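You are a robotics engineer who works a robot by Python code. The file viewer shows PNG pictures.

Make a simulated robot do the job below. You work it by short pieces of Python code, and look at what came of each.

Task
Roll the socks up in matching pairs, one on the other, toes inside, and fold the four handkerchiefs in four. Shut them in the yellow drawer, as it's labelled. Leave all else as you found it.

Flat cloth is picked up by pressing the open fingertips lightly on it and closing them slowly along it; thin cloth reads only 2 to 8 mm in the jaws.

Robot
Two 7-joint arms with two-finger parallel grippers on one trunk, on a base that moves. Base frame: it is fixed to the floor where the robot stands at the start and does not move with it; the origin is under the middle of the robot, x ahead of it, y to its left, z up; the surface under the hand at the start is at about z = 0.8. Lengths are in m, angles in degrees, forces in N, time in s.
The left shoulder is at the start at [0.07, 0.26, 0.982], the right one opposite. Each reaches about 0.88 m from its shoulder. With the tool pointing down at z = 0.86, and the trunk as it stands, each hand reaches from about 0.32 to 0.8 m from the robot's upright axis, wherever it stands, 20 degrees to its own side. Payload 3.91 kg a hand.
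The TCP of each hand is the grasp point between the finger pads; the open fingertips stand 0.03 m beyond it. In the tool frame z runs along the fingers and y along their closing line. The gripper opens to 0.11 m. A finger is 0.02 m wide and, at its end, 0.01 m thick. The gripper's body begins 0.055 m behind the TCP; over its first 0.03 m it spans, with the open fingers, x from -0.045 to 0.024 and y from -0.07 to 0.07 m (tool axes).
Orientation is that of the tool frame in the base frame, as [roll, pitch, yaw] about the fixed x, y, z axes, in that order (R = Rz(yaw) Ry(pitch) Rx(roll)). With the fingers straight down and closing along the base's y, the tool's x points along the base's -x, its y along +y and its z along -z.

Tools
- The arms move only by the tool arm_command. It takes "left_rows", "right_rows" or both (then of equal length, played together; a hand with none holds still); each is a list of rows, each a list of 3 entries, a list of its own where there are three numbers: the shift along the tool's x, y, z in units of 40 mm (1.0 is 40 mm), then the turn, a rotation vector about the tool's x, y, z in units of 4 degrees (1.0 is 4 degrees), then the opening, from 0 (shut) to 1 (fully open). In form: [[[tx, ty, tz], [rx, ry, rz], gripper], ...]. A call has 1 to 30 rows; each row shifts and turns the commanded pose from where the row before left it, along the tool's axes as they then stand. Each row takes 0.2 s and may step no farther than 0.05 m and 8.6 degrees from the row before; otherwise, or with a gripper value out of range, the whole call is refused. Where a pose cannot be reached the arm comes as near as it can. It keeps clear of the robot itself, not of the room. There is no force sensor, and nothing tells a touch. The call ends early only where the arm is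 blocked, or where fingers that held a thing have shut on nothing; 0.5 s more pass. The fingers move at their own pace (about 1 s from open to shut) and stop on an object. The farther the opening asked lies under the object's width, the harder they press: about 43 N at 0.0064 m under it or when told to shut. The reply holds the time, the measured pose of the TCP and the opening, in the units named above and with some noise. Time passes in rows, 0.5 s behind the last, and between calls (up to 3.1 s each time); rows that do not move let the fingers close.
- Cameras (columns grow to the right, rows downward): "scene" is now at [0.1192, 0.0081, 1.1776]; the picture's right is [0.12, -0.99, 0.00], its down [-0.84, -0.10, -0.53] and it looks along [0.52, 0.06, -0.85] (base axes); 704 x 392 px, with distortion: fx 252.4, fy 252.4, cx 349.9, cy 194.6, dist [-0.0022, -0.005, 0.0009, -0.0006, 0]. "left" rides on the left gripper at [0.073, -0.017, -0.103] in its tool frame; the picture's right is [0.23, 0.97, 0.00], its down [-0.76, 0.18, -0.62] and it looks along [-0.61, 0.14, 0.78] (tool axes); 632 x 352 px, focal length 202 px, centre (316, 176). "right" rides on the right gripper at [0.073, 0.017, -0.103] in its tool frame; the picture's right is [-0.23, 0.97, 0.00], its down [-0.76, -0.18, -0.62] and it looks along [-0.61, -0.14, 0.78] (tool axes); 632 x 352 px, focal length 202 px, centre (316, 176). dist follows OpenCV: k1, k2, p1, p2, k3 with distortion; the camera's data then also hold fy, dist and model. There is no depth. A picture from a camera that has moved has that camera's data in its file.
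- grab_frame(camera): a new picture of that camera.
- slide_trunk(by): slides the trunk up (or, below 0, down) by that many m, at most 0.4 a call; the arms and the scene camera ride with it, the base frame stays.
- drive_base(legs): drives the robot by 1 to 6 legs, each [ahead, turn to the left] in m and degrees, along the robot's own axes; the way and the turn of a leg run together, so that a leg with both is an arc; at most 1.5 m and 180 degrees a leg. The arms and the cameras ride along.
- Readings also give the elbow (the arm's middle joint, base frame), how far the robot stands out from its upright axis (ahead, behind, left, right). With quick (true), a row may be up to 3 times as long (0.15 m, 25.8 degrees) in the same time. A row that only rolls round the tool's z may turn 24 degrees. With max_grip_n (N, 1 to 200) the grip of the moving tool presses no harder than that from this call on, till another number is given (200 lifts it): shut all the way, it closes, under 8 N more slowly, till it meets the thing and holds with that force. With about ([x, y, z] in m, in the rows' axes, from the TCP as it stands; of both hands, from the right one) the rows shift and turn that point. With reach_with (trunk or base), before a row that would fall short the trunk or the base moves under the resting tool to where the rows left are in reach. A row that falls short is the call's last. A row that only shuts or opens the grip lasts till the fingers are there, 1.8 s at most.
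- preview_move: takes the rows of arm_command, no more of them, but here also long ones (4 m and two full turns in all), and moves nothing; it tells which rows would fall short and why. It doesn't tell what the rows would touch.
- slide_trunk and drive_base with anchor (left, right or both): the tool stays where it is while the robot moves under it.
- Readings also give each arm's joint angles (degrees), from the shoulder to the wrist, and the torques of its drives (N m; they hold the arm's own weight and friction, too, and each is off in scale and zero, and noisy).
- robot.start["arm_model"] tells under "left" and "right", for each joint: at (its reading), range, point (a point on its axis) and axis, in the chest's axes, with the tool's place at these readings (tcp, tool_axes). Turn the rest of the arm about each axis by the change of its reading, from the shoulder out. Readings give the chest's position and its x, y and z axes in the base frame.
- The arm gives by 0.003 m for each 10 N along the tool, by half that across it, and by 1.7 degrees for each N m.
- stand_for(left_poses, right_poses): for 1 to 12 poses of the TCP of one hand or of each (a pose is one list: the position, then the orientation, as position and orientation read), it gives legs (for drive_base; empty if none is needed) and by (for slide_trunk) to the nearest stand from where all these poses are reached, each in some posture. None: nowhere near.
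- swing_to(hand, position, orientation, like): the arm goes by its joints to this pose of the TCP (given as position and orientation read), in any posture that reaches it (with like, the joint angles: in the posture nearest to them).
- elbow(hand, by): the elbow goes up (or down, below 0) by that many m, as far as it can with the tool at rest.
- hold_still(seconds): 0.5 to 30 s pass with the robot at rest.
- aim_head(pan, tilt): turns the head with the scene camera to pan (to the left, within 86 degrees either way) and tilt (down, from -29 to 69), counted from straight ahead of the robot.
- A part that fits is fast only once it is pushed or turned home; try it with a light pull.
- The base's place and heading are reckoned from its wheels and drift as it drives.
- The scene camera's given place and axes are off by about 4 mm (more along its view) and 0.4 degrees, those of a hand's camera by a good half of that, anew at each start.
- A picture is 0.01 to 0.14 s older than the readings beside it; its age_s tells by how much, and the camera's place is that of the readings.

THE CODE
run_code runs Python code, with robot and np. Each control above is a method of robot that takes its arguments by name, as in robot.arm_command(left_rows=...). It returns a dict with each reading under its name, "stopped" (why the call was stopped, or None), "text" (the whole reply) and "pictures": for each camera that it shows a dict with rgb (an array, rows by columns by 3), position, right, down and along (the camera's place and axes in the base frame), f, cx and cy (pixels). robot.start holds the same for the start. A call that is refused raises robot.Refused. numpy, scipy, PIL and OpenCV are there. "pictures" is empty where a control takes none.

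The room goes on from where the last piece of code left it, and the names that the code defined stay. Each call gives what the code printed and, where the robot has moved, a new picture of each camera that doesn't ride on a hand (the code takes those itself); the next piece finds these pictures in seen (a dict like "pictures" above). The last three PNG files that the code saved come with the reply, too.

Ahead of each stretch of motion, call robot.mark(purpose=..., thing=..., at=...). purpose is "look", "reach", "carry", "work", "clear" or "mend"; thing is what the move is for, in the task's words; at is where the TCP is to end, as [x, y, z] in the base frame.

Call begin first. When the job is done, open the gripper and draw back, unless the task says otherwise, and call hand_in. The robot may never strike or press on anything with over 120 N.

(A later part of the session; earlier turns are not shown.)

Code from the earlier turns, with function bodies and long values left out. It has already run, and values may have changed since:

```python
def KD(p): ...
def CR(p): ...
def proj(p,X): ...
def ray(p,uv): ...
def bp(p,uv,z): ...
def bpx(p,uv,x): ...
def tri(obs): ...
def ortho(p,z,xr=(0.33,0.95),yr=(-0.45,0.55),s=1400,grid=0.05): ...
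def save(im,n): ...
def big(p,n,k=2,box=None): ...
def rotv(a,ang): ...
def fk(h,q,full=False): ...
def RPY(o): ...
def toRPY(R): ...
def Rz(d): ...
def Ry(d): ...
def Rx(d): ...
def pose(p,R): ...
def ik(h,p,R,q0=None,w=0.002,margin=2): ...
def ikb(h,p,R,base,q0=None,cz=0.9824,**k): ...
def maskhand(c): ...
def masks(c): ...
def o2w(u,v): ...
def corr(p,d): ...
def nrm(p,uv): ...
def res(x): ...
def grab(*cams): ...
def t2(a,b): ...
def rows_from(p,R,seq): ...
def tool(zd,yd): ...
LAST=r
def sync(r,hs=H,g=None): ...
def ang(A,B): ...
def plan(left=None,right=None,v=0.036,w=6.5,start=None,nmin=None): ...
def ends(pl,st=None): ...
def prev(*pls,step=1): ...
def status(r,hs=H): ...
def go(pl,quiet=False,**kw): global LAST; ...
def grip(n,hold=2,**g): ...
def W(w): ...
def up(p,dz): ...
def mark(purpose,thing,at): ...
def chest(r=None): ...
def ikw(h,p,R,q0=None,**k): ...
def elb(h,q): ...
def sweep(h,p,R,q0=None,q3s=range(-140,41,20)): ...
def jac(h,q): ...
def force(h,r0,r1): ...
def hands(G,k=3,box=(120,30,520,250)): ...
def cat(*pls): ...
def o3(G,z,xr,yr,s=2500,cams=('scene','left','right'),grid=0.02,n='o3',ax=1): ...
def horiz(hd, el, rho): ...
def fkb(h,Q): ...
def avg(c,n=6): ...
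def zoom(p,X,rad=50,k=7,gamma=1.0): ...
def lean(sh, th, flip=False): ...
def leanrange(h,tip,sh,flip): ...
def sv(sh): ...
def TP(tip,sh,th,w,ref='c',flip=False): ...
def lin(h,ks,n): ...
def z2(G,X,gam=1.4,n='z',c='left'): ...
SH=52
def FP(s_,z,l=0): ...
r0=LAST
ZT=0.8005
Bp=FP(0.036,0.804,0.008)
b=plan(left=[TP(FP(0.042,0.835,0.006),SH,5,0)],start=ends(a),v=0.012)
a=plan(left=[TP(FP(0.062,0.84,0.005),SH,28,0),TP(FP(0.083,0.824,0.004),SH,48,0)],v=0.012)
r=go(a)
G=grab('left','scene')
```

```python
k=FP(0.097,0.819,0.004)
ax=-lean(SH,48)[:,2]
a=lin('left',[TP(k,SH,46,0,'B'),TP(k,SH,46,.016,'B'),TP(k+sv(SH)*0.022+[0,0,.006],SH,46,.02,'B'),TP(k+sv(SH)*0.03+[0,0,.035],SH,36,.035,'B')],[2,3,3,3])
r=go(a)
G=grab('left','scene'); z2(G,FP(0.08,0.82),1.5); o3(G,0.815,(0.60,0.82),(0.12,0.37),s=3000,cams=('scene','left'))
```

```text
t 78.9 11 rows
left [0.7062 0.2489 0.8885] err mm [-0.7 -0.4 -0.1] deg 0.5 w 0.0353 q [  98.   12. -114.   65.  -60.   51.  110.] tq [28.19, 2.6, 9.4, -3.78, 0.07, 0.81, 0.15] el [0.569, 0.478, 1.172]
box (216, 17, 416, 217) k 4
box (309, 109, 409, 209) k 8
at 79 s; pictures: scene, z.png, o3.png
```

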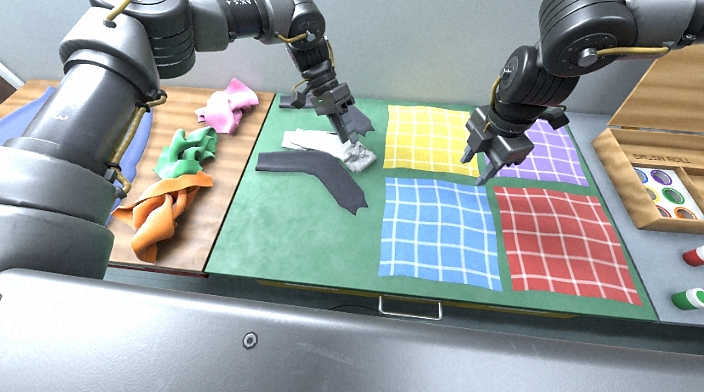

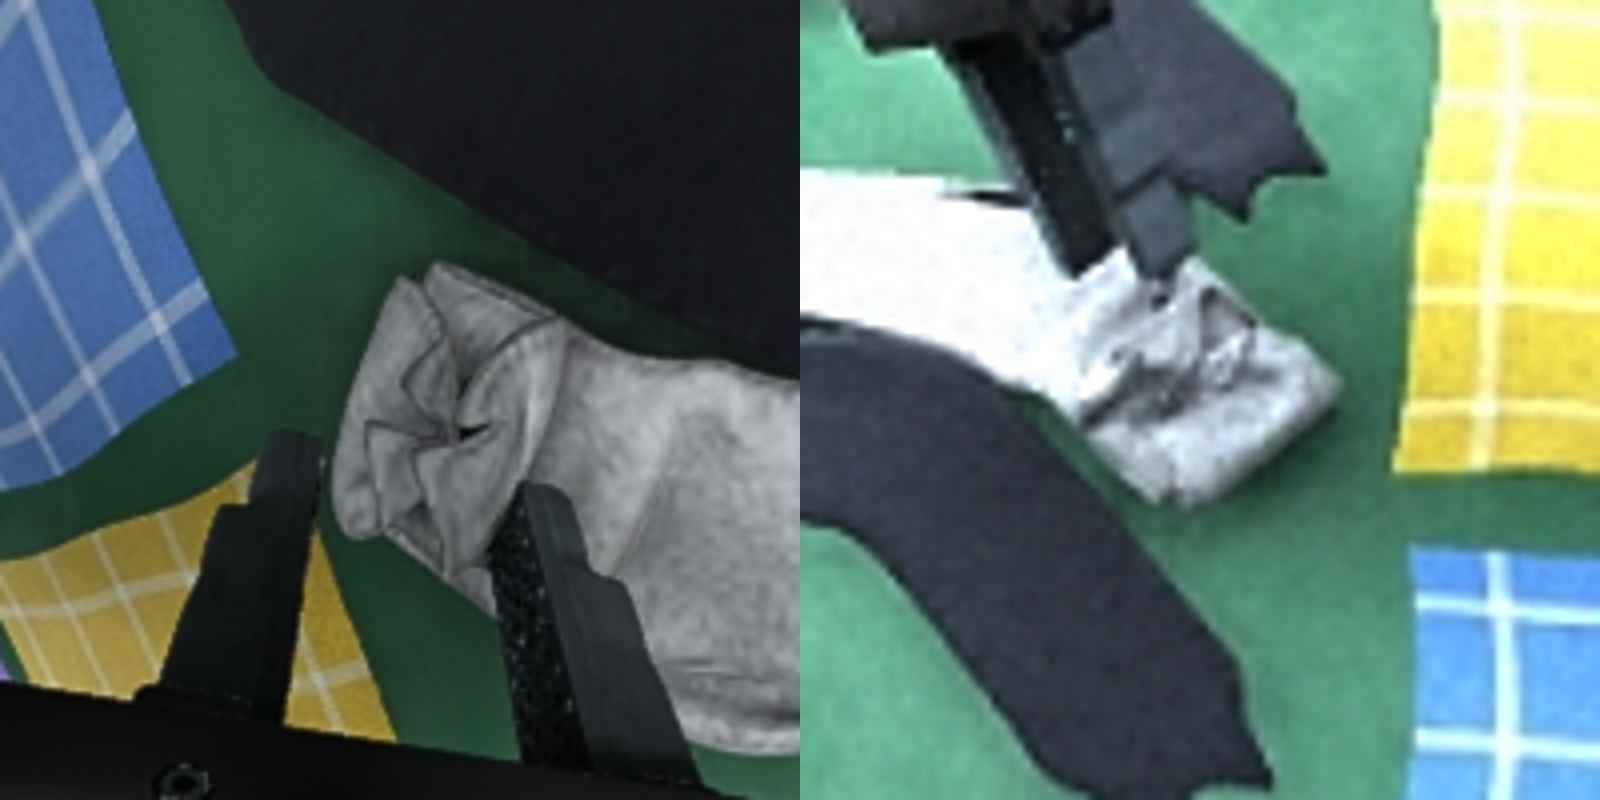

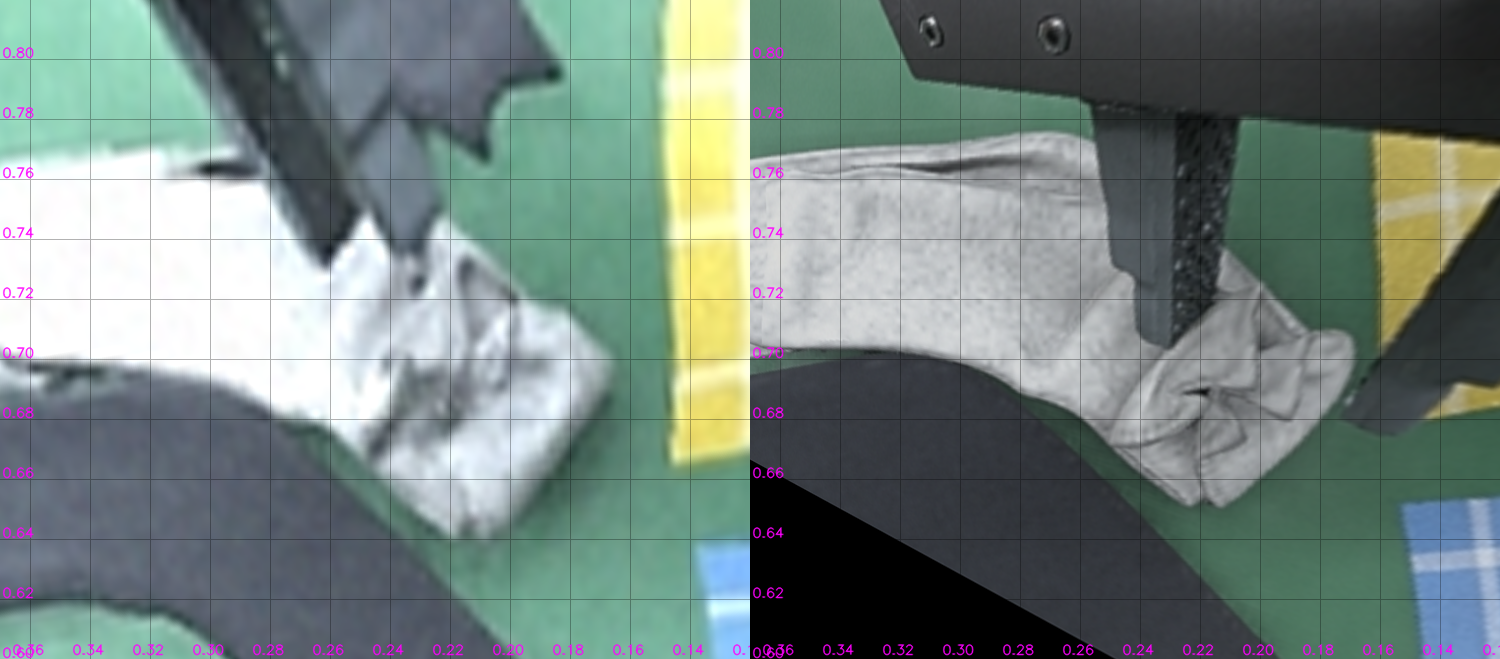

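```python
def Az(th): return ZT+0.0005+0.01*abs(np.sin(np.radians(min(th,0))))
th=-35
A0=FP(0.052,Az(th),-0.006)
a=plan(left=[TP(FP(0.045,0.852,-0.003),SH,-8,.045,'A'),TP(FP(0.036,0.82,-0.006),SH,-30,.05,'A'),TP(FP(0.044,Az(th),-0.006),SH,th,.048,'A'),TP(FP(0.058,Az(th),-0.006),SH,th,.04,'A')],v=0.02)
b=lin('left',[TP(FP(0.076,Az(th)+.004,-0.006),SH,th,.008,'A')],[5])
t=prev(a,b)
if 'every row' in t:
    mark('work','white socks',a['left'][-1][0])
    r0=LAST; r=go(a); print(force('left',r0,r))
    G=grab('left','scene'); z2(G,FP(0.08,0.815),1.5)
```

```text
18 rows: every row is in reach
t 82.4 13 rows
left [0.6681 0.186  0.8432] err mm [-0.3  0.1  0.4] deg 0.3 w 0.0403 q [ 104.  -23. -127.   82.  -80.    2.  151.] tq [22.81, 5.99, 5.61, -4.4, -0.91, -0.3, 0.15] el [0.54, 0.254, 1.198]
[-7.9788 -6.9007 15.6123]
box (220, 32, 420, 232) k 4
box (309, 110, 409, 210) k 8
at 82 s; pictures: scene, z.png
```

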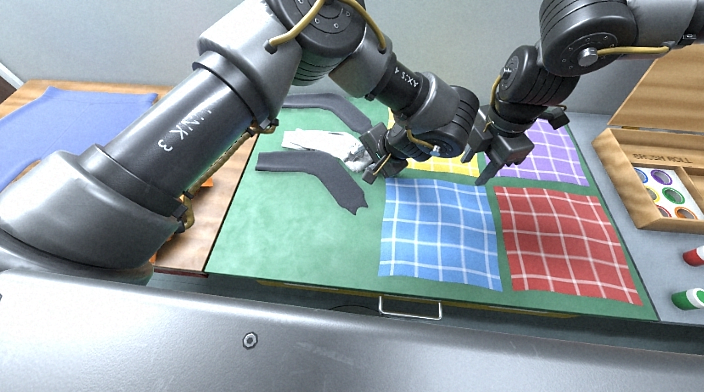

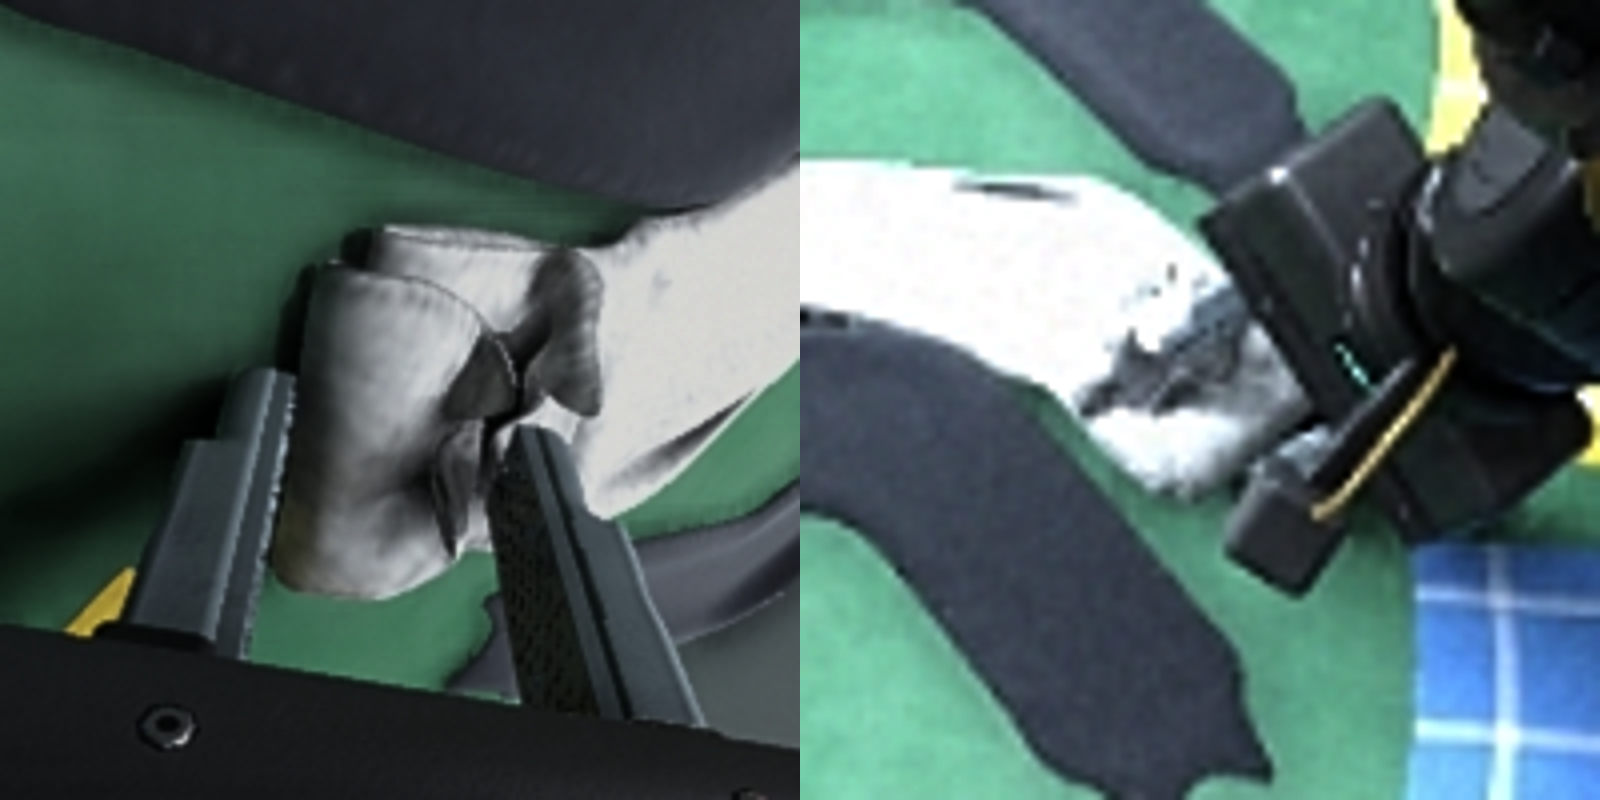

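```python
k=TP(FP(0.074,Az(th)+.003,-0.006),SH,th,.007,'A')
a=lin('left',[k,k],[5,1])
b=plan(left=[TP(FP(0.088,0.834,-0.006),SH,-20,.007),TP(FP(0.115,0.85,-0.004),58,10,.007)],start=ends(a),v=0.012)
r=go(cat(a,b))
G=grab('left','scene'); z2(G,FP(0.11,0.83),1.5)
```

```text
t 85.7 15 rows
left [0.7063 0.2361 0.8804] err mm [-0.4  0.2  0.9] deg 0.3 w 0.0069 q [ 103.    8. -115.   78.  -63.   26.  129.] tq [26.43, 2.93, 8.83, -4.11, 0.02, 0.36, 0.07] el [0.568, 0.446, 1.208]
box (217, 25, 417, 225) k 4
box (302, 99, 402, 199) k 8
at 86 s; pictures: scene, z.png
```

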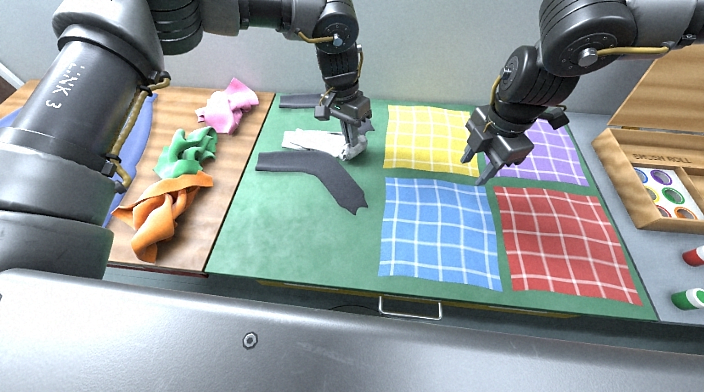

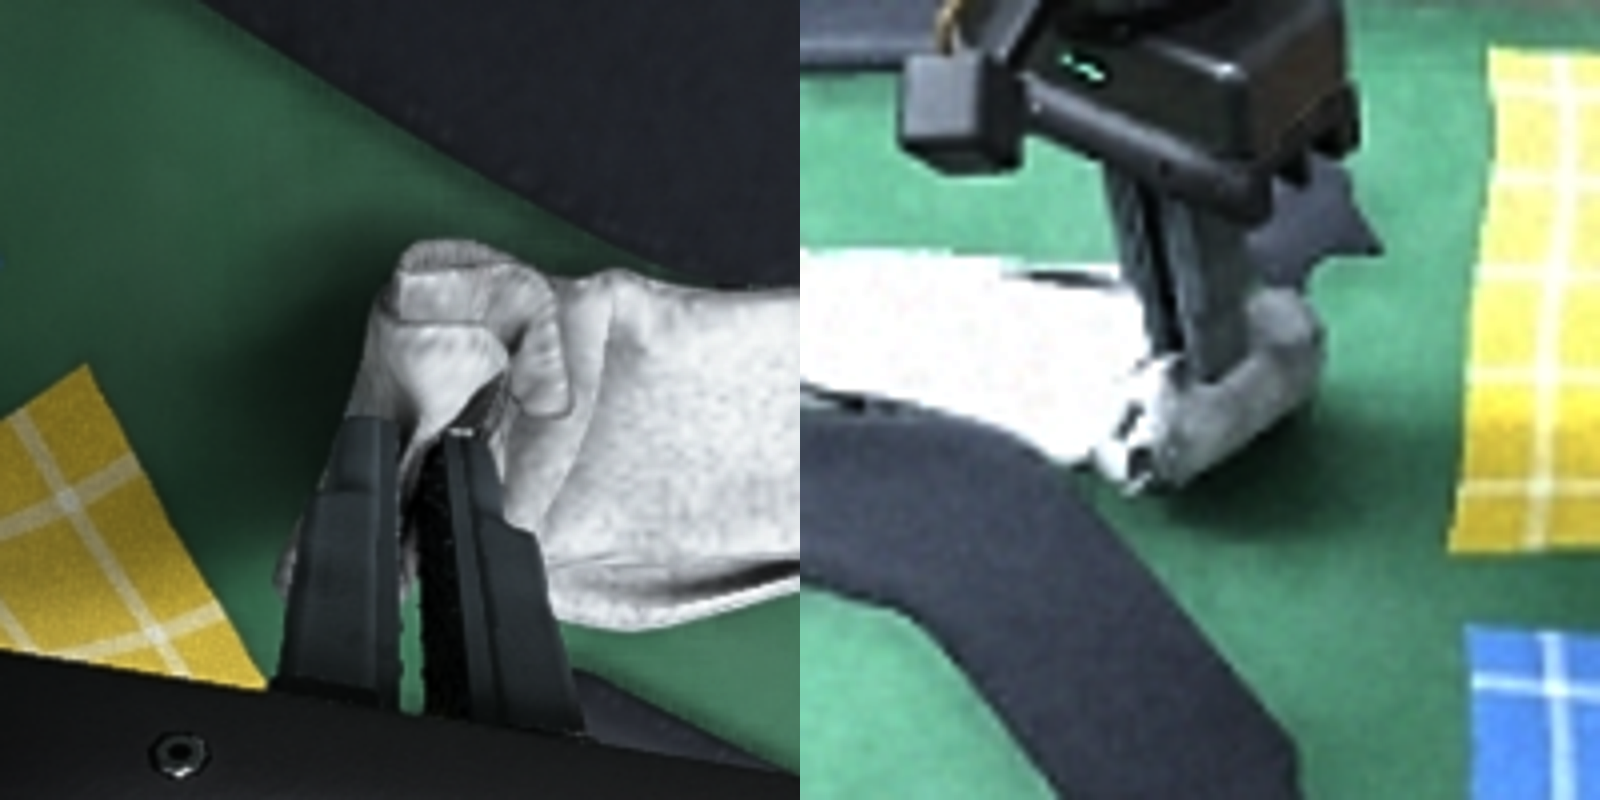

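```python
k=np.array([0.727,0.273,0.824]); sh=70
a=plan(left=[TP([0.72,0.258,0.843],65,33,.007),TP(k,sh,47,.007,'B')],v=0.012)
r=go(a)
G=grab('left','scene'); z2(G,[0.715,0.25,0.82],1.5,n='za')
a=lin('left',[TP(k,sh,47,.02,'B'),TP(k+sv(sh)*0.022+[0,0,.006],sh,46,.024,'B'),TP(k+sv(sh)*0.028+[0,0,.04],sh,32,.04,'B')],[3,3,3])
r=go(a)
G=grab('left','scene'); z2(G,[0.715,0.25,0.82],1.5); o3(G,0.815,(0.63,0.83),(0.16,0.44),s=2700,cams=('scene','left'))
```

```text
t 88.6 8 rows
left [0.7324 0.2913 0.8469] err mm [-1.3 -0.1 -0.1] deg 0.4 w 0.0069 q [  88.   22. -107.   62.  -52.   51.  119.] tq [28.0, 2.71, 9.85, -2.77, 0.24, 0.92, 0.18] el [0.553, 0.539, 1.111]
box (204, 25, 404, 225) k 4
box (295, 96, 395, 196) k 8
t 91.0 9 rows
left [0.7354 0.2987 0.9006] err mm [-0.8  0.4  0.6] deg 0.5 w 0.0403 q [  99.   21. -110.   70.  -58.   41.  126.] tq [28.41, 1.51, 9.73, -3.78, 0.22, 0.64, 0.13] el [0.553, 0.534, 1.178]
box (215, 7, 415, 207) k 4
box (295, 96, 395, 196) k 8
at 91 s; pictures: scene, za.png, z.png, o3.png
```

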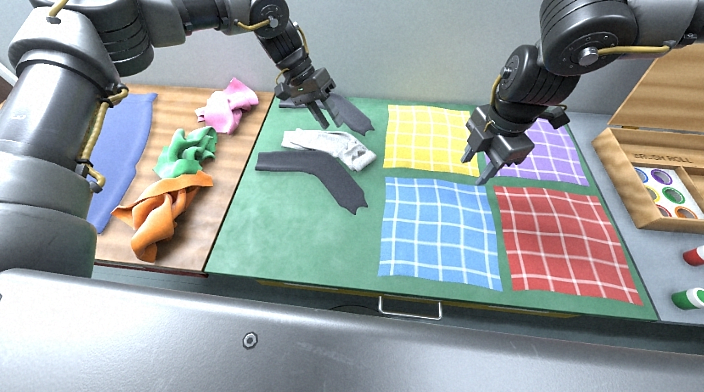

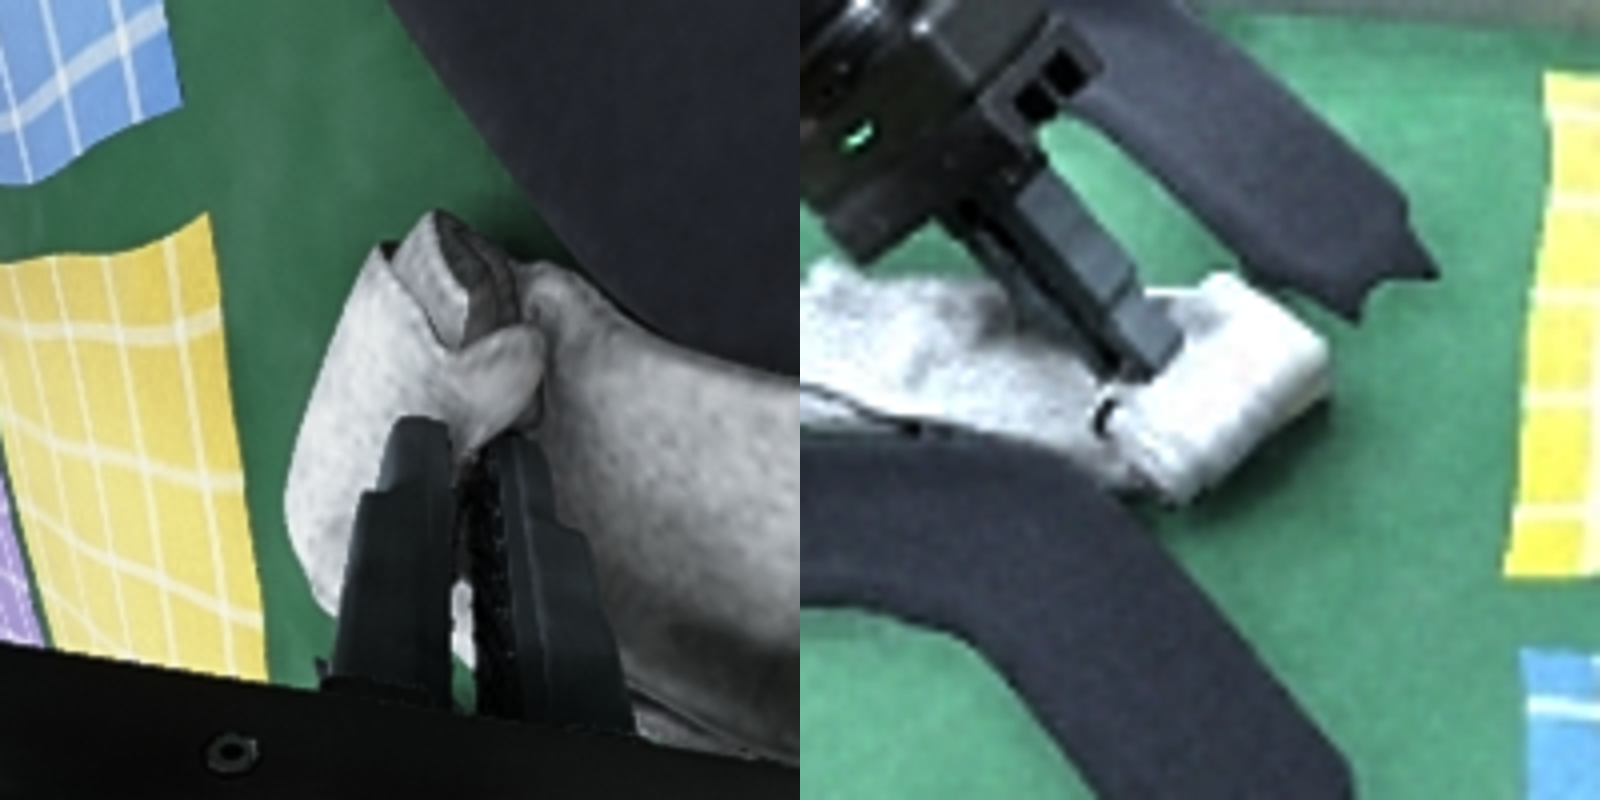

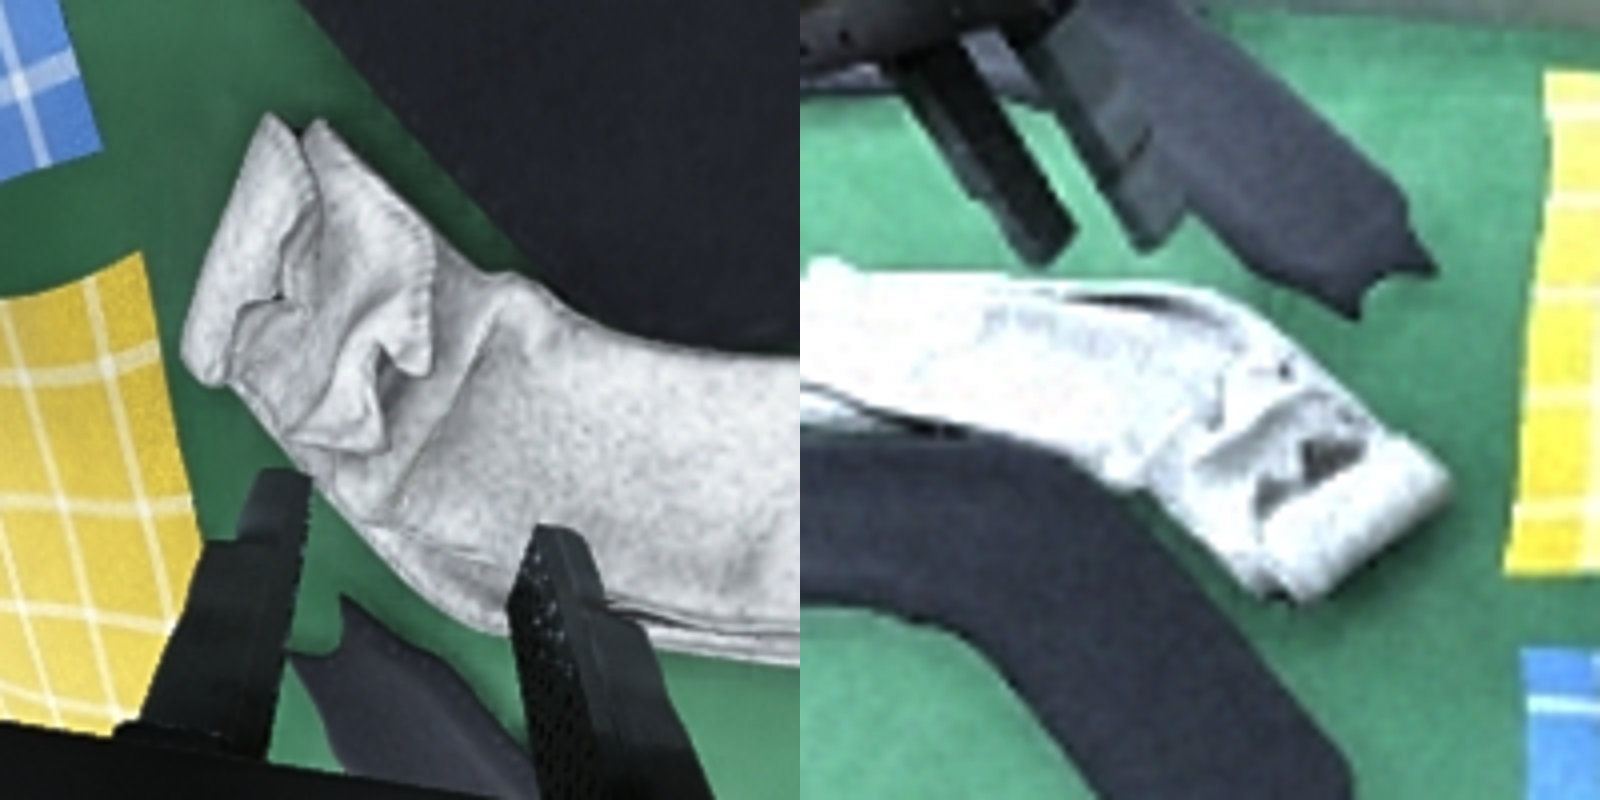

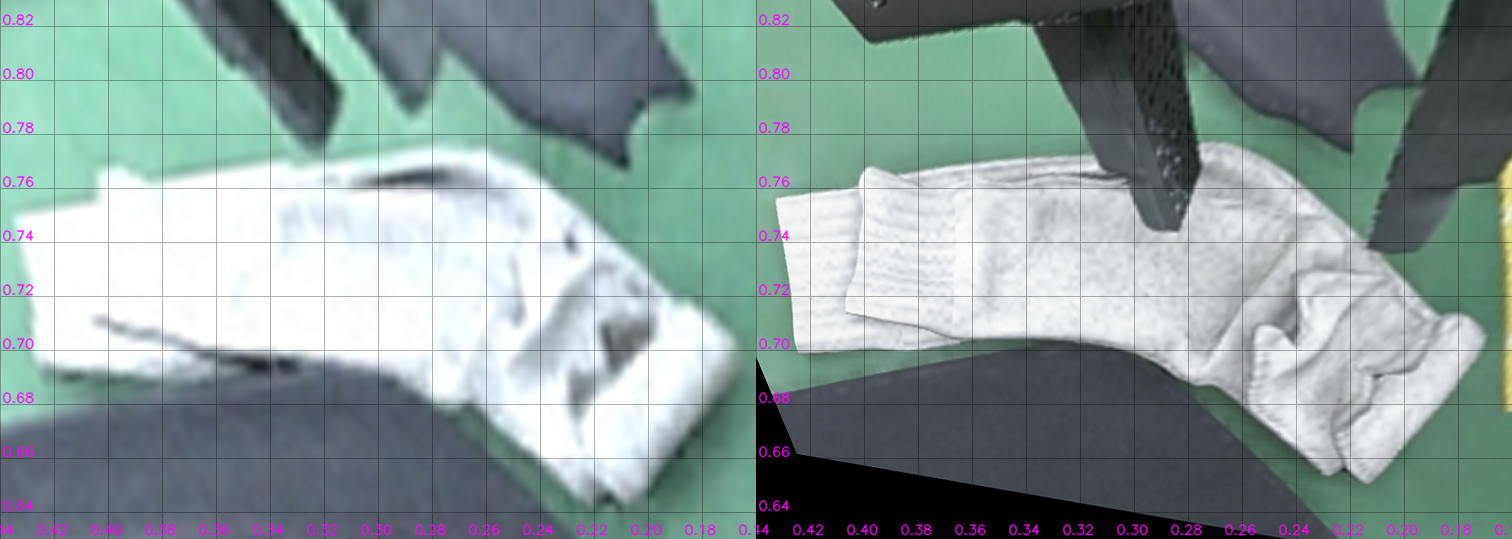

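```python
th=-35
a=plan(left=[TP(FP(0.06,0.855,-0.008),58,-3,.045,'A'),TP(FP(0.04,0.82,-0.009),SH,-28,.05,'A'),TP(FP(0.048,Az(th),-0.009),SH,th,.05,'A'),TP(FP(0.061,Az(th),-0.009),SH,th,.045,'A')],v=0.022)
t=prev(a)
mark('mend','white socks',a['left'][-1][0])
r=go(a)
k=TP(FP(0.082,Az(th)+.002,-0.009),SH,th,.007,'A')
a=lin('left',[k,k],[5,1])
kk=np.array([0.731,0.281,0.813]); sh=70
b=plan(left=[TP(FP(0.094,0.832,-0.008),SH,-20,.007),TP(FP(0.12,0.848,-0.005),58,10,.007),TP([0.725,0.266,0.838],65,33,.007),TP(kk,sh,42,.007,'B')],start=ends(a),v=0.013)
r=go(cat(a,b))
G=grab('left','scene'); z2(G,[0.72,0.26,0.82],1.5)
```

```text
13 rows: every row is in reach
t 94.5 13 rows
left [0.6731 0.1875 0.8449] err mm [-0.8 -0.4  0.7] deg 0.2 w 0.0455 q [ 104.  -22. -128.   82.  -80.    2.  150.] tq [22.84, 5.75, 5.85, -4.19, -0.92, -0.25, 0.12] el [0.541, 0.256, 1.198]
t 98.9 21 rows
left [0.7362 0.2981 0.8378] err mm [-0.8  0.7  0.2] deg 0.2 w 0.0073 q [  89.   21. -109.   62.  -53.   47.  119.] tq [28.24, 2.44, 9.44, -3.01, 0.24, 0.75, 0.18] el [0.555, 0.534, 1.117]
box (194, 28, 394, 228) k 4
box (292, 94, 392, 194) k 8
at 99 s; pictures: scene, z.png
```

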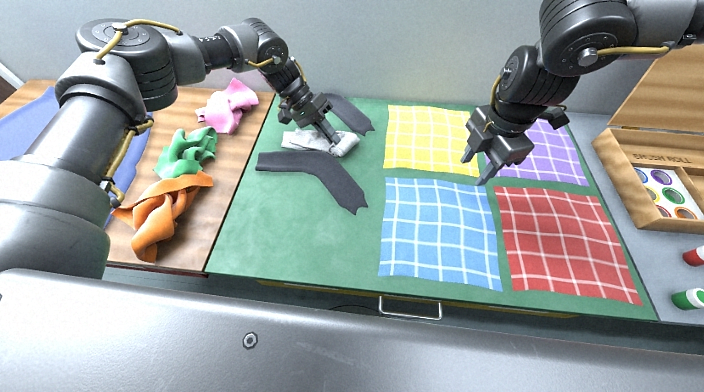

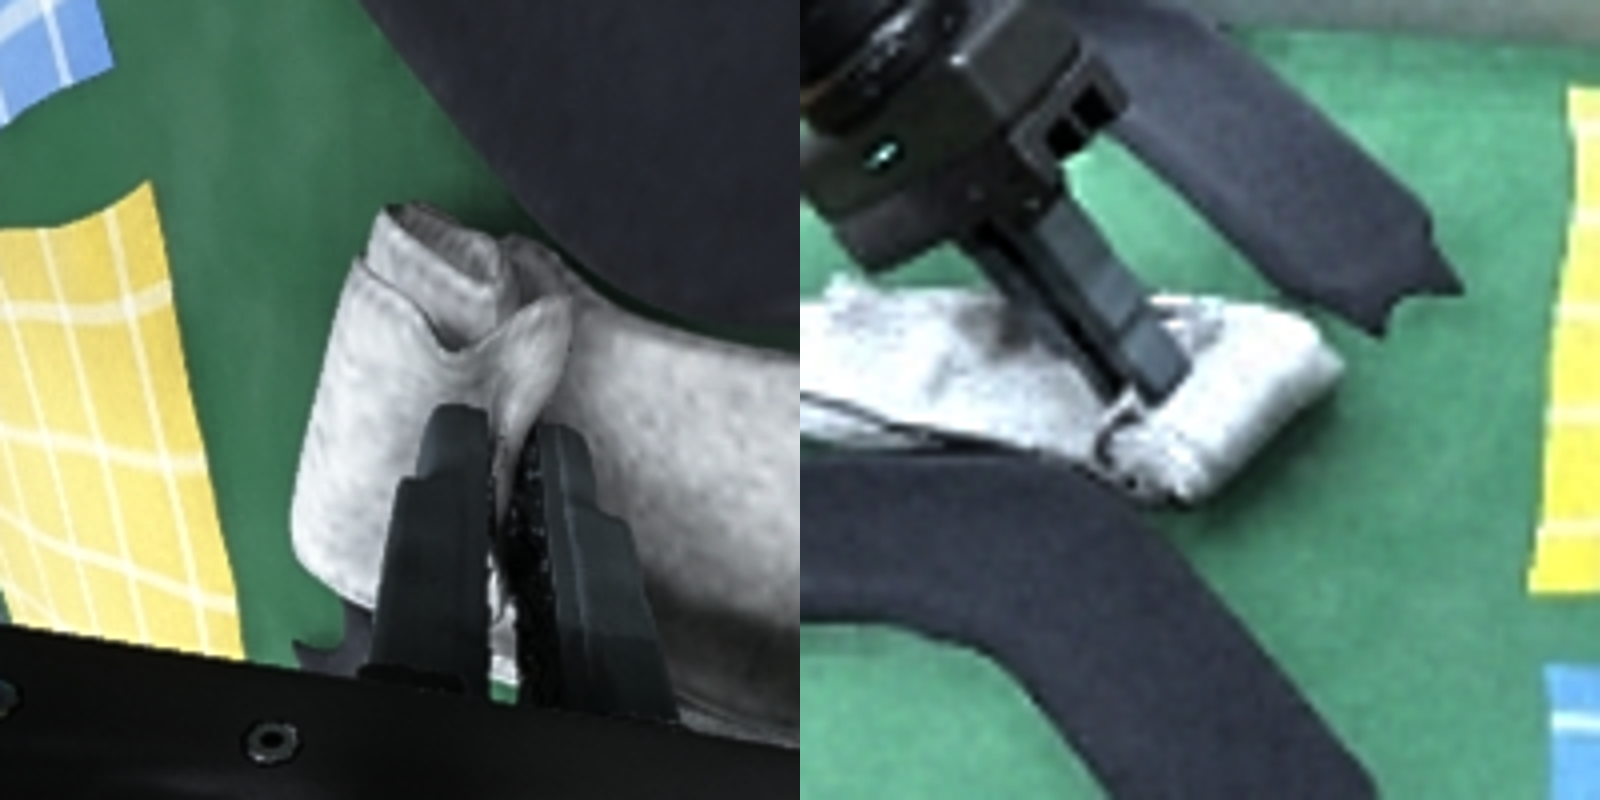

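```python
Ap=kk-sv(sh)*0.005
def atz(p,z): return np.array([p[0],p[1],z])
a=lin('left',[TP(atz(Ap,.819),sh,28,.016,'A'),TP(atz(Ap,.816),sh,8,.035,'A'),TP(atz(Ap,.8065),sh,-8,.044,'A')],[3,4,3])
mark('work','white socks',a['left'][-1][0])
r=go(a)
G=grab('left','scene'); z2(G,[0.725,0.27,0.815],1.5)
```

```text
t 101.4 10 rows
left [0.7341 0.2912 0.8456] err mm [-1.2 -1.7  6.3] deg 0.5 w 0.0439 q [ 101.    4. -120.   74.  -70.   13.  137.] tq [21.43, 3.99, 3.43, -3.88, -0.5, -0.5, 0.18] el [0.573, 0.425, 1.193]
box (180, 35, 380, 235) k 4
box (289, 94, 389, 194) k 8
at 101 s; pictures: scene, z.png
```

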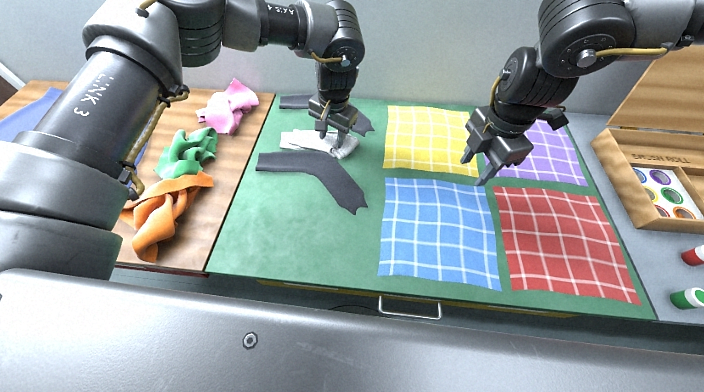

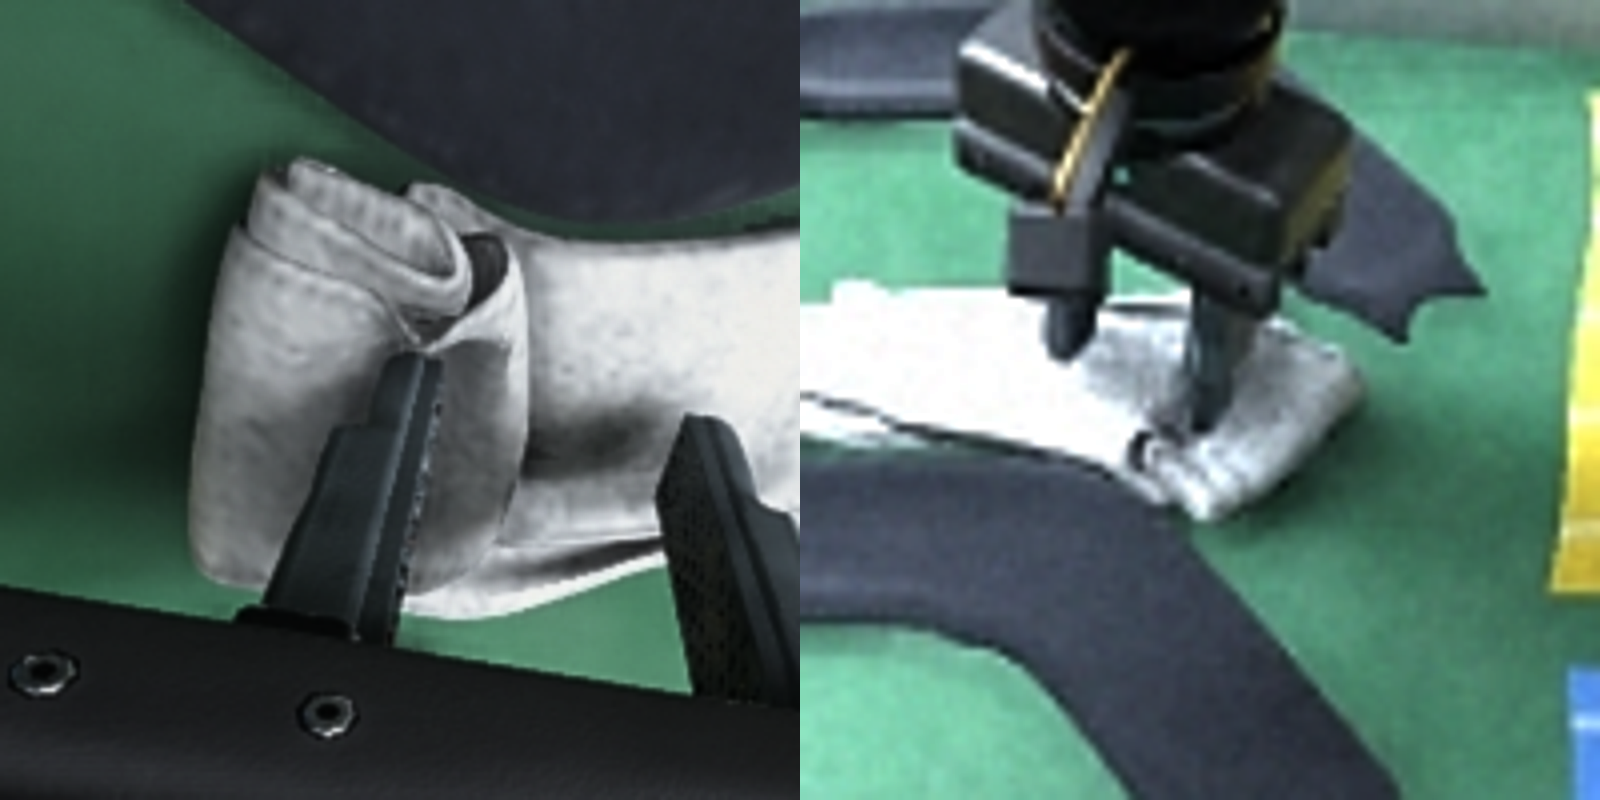

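```python
a=lin('left',[TP(atz(Ap,.822),sh,-8,.044,'A'),TP(atz(Ap-sv(sh)*0.008,.843),sh,-10,.046,'A')],[3,3])
r=go(a)
G=grab('left','scene'); z2(G,[0.725,0.27,0.815],1.5); o3(G,0.818,(0.63,0.83),(0.16,0.44),s=2700,cams=('scene','left'))
```

```text
t 103.2 6 rows
left [0.7318 0.2855 0.8767] err mm [-0.7  0.3  0.2] deg 0.2 w 0.0469 q [ 104.    3. -119.   76.  -74.   14.  139.] tq [26.69, 3.77, 7.71, -4.65, -0.32, 0.03, 0.07] el [0.57, 0.415, 1.214]
box (184, 18, 384, 218) k 4
box (289, 94, 389, 194) k 8
at 103 s; pictures: scene, z.png, o3.png
```

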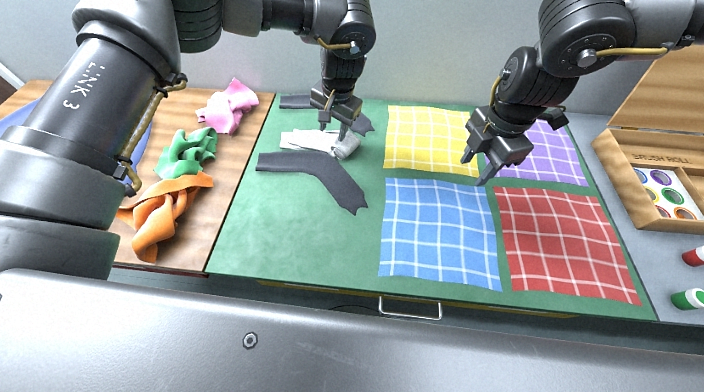

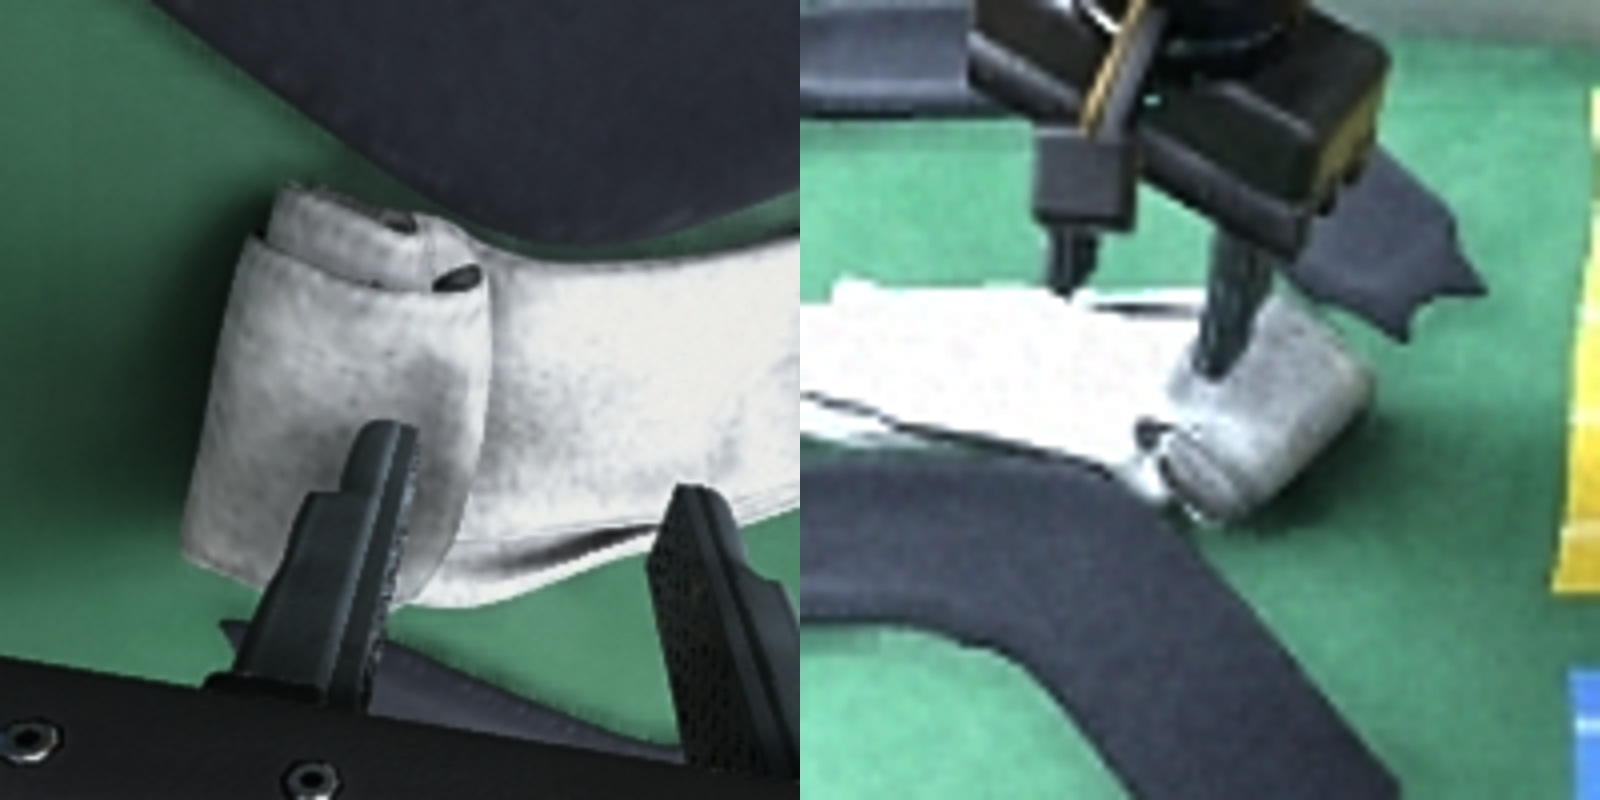

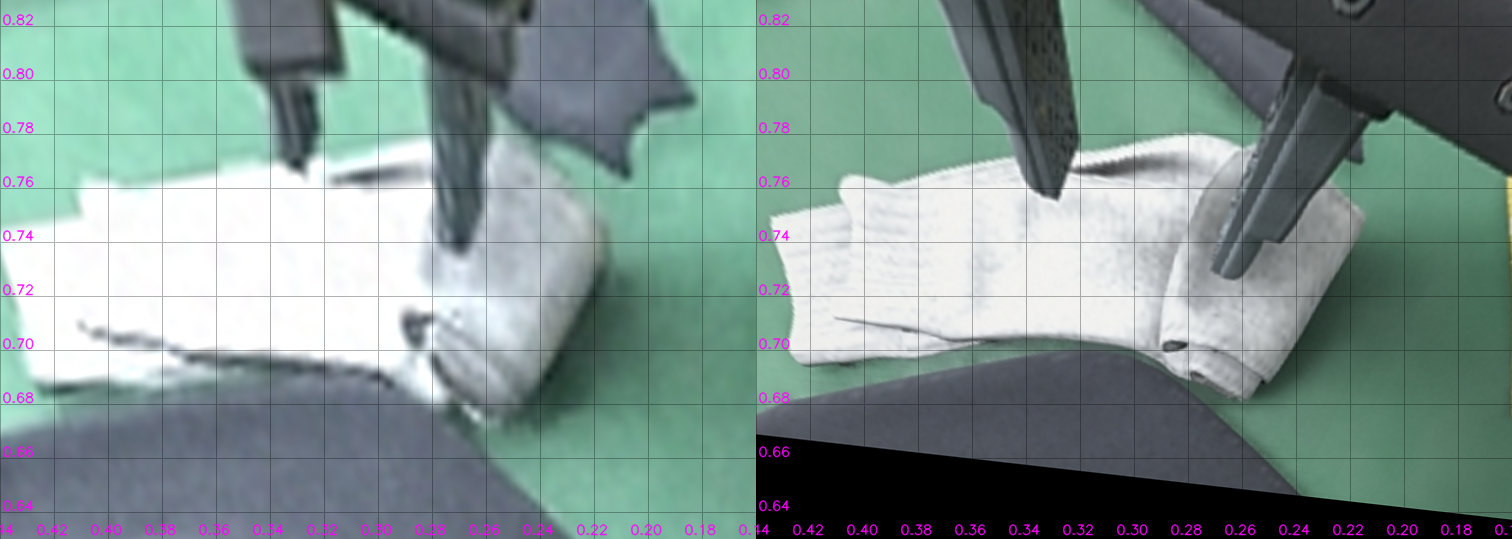

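```python
E=np.array([0.716,0.234,0]); sh=63; th=-30
def EP(s_,z,l=0): return E+sv(sh)*s_+sv(sh+90)*l+[0,0,z]
a=plan(left=[TP(EP(-0.008,0.846),sh,-16,.05,'A'),TP(EP(-0.018,0.822),sh,-26,.058,'A'),TP(EP(-0.012,Az(th)),sh,th,.058,'A'),TP(EP(-0.002,Az(th)),sh,th,.055,'A')],v=0.015)
t=prev(a)
if 'every row' in t:
    r=go(a)
    G=grab('left','scene'); z2(G,[0.725,0.255,0.815],1.5)
```

```text
8 rows: every row is in reach
t 106.0 8 rows
left [0.7183 0.2407 0.8455] err mm [-0.8  0.6 -0.2] deg 0.0 w 0.0548 q [ 103.  -15. -130.   73.  -78.    8.  145.] tq [25.1, 5.05, 5.44, -4.64, -0.76, -0.38, 0.14] el [0.558, 0.301, 1.194]
box (213, 38, 413, 238) k 4
box (294, 95, 394, 195) k 8
at 106 s; pictures: scene, z.png
```

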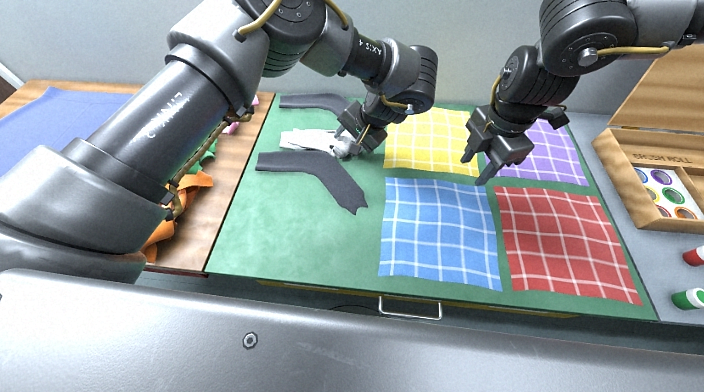

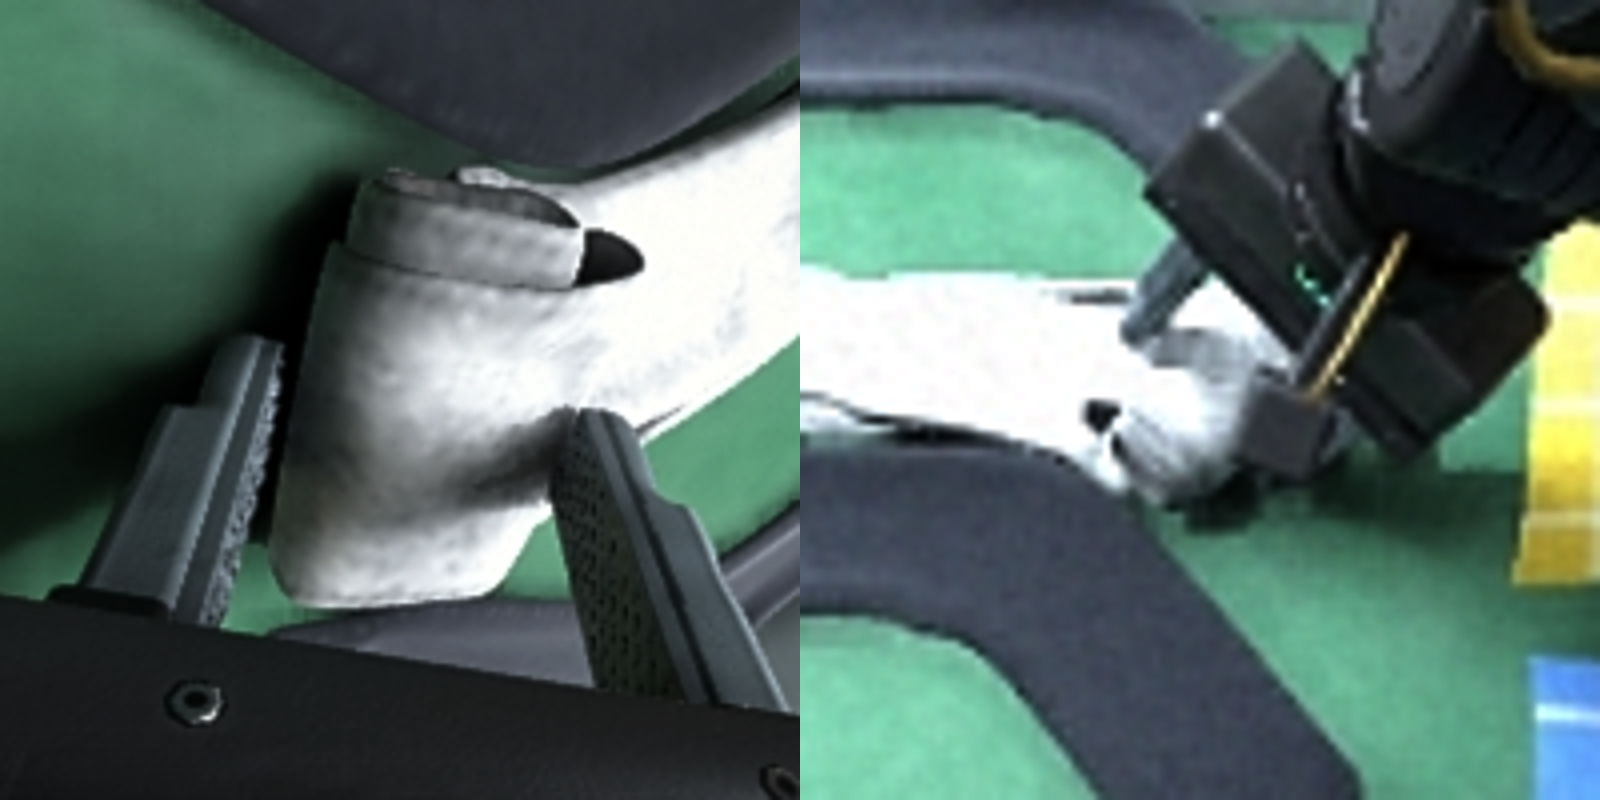

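```python
k=TP(EP(0.026,Az(th)+.002),sh,th,.012,'A')
a=lin('left',[k,k],[5,1])
kk=np.array([0.733,0.348,0.816]); sh2=92
b=plan(left=[TP(EP(0.042,0.834),66,-16,.012),TP([0.738,0.295,0.85],76,10,.012),TP([0.736,0.328,0.841],86,33,.012),TP(kk,sh2,45,.012,'B')],start=ends(a),v=0.013)
prev(a,b)
r=go(cat(a,b))
G=grab('left','scene'); z2(G,[0.73,0.335,0.82],1.5)
```

```text
21 rows: every row is in reach
STOPPED stopped in row 9 (left hand): the held thing left the tool; the commanded pose is now the measured one time: 108.0
left_position: [0.7274, 0.2572, 0.8522]
left_orientation: [157.7, 0.2, 154.4]
left_width: 0.0125
left_joint angles: [103.8, -8.6, -126.4, 74.1, -74.5, 9.8, 141.5]
left_joint torques: [26.55, 4.01, 6.89, -4.53, -0.51, -0.28, 0.15]
left_elbow: [0.566, 0.343, 1.204]
right_position: [0.6198, -0.0396, 0.9294]
right_orientation: [-179.9, 0.2, -65.0]
right_width: 0.0498
right_joint angles: [113.9, 29.6, -113.0, 117.8, -70.7, 13.4, 64.1]
right_joint torques: [18.67, -1.57, 6.94, -1.83, 0.01, 0.03, 0.03]
right_elbow: [0.55, -0.26, 1.261]
left joints allow a turn about the tool's z of: [320.0, -30.0]
trunk travel left (down, up): [-0.643, 0.297]
robot x, y, heading: [0.1412, 0.1409, 3.1]
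stands out: [0.63, 0.28, 0.33, 0.5]
chest position: [0.1417, 0.1435, 1.1331]
chest axes: [[0.9988, 0.0495, -0.0004], [-0.0495, 0.9988, -0.0007], [0.0003, 0.0007, 1.0]]
head pan, tilt: [6.7, 58.1]
stopped in row 9 (left hand): the held thing left the tool; the commanded pose is now the measured one
left [0.7274 0.2572 0.8522] err mm [  -5.  -107.8   10.7] deg 72.1 w 0.0125 q [ 104.   -9. -126.   74.  -74.   10.  142.] tq [26.55, 4.01, 6.89, -4.53, -0.51, -0.28, 0.15] el [0.566, 0.343, 1.204]
right [ 0.6198 -0.0396  0.9294] err mm [-0.2  0.4 -0.6] deg 0.2 w 0.0498 q [ 114.   30. -113.  118.  -71.   13.   64.] tq [18.67, -1.57, 6.94, -1.83, 0.01, 0.03, 0.03] el [0.55, -0.26, 1.261]
Traceback (most recent call last):
  File "code48", line 7, in <module>
    r=go(cat(a,b))
  File "code11", line 54, in go
    print('STOPPED',r['stopped'],r['text']); status(r); sync(r,list(pl)); raise RuntimeError('stopped')
                                                                          ^^^^^^^^^^^^^^^^^^^^^^^^^^^^^
RuntimeError: stopped
at 108 s; pictures: scene
```

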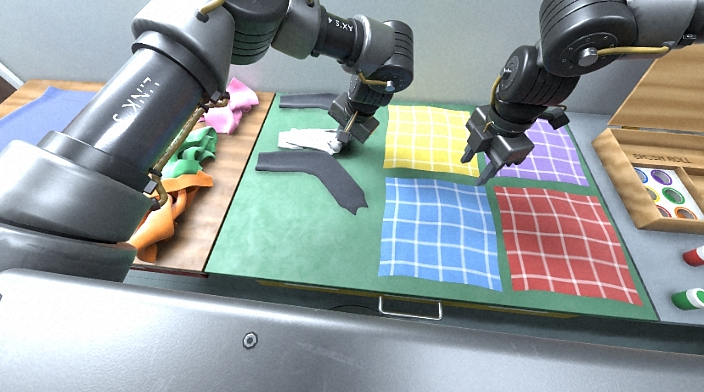

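```python
G={c:avg(c,4) for c in ('left','scene')}; z2(G,[0.73,0.27,0.82],1.7)
```

```text
box (217, 34, 417, 234) k 4
box (289, 91, 389, 191) k 8
at 108 s; pictures: z.png
```

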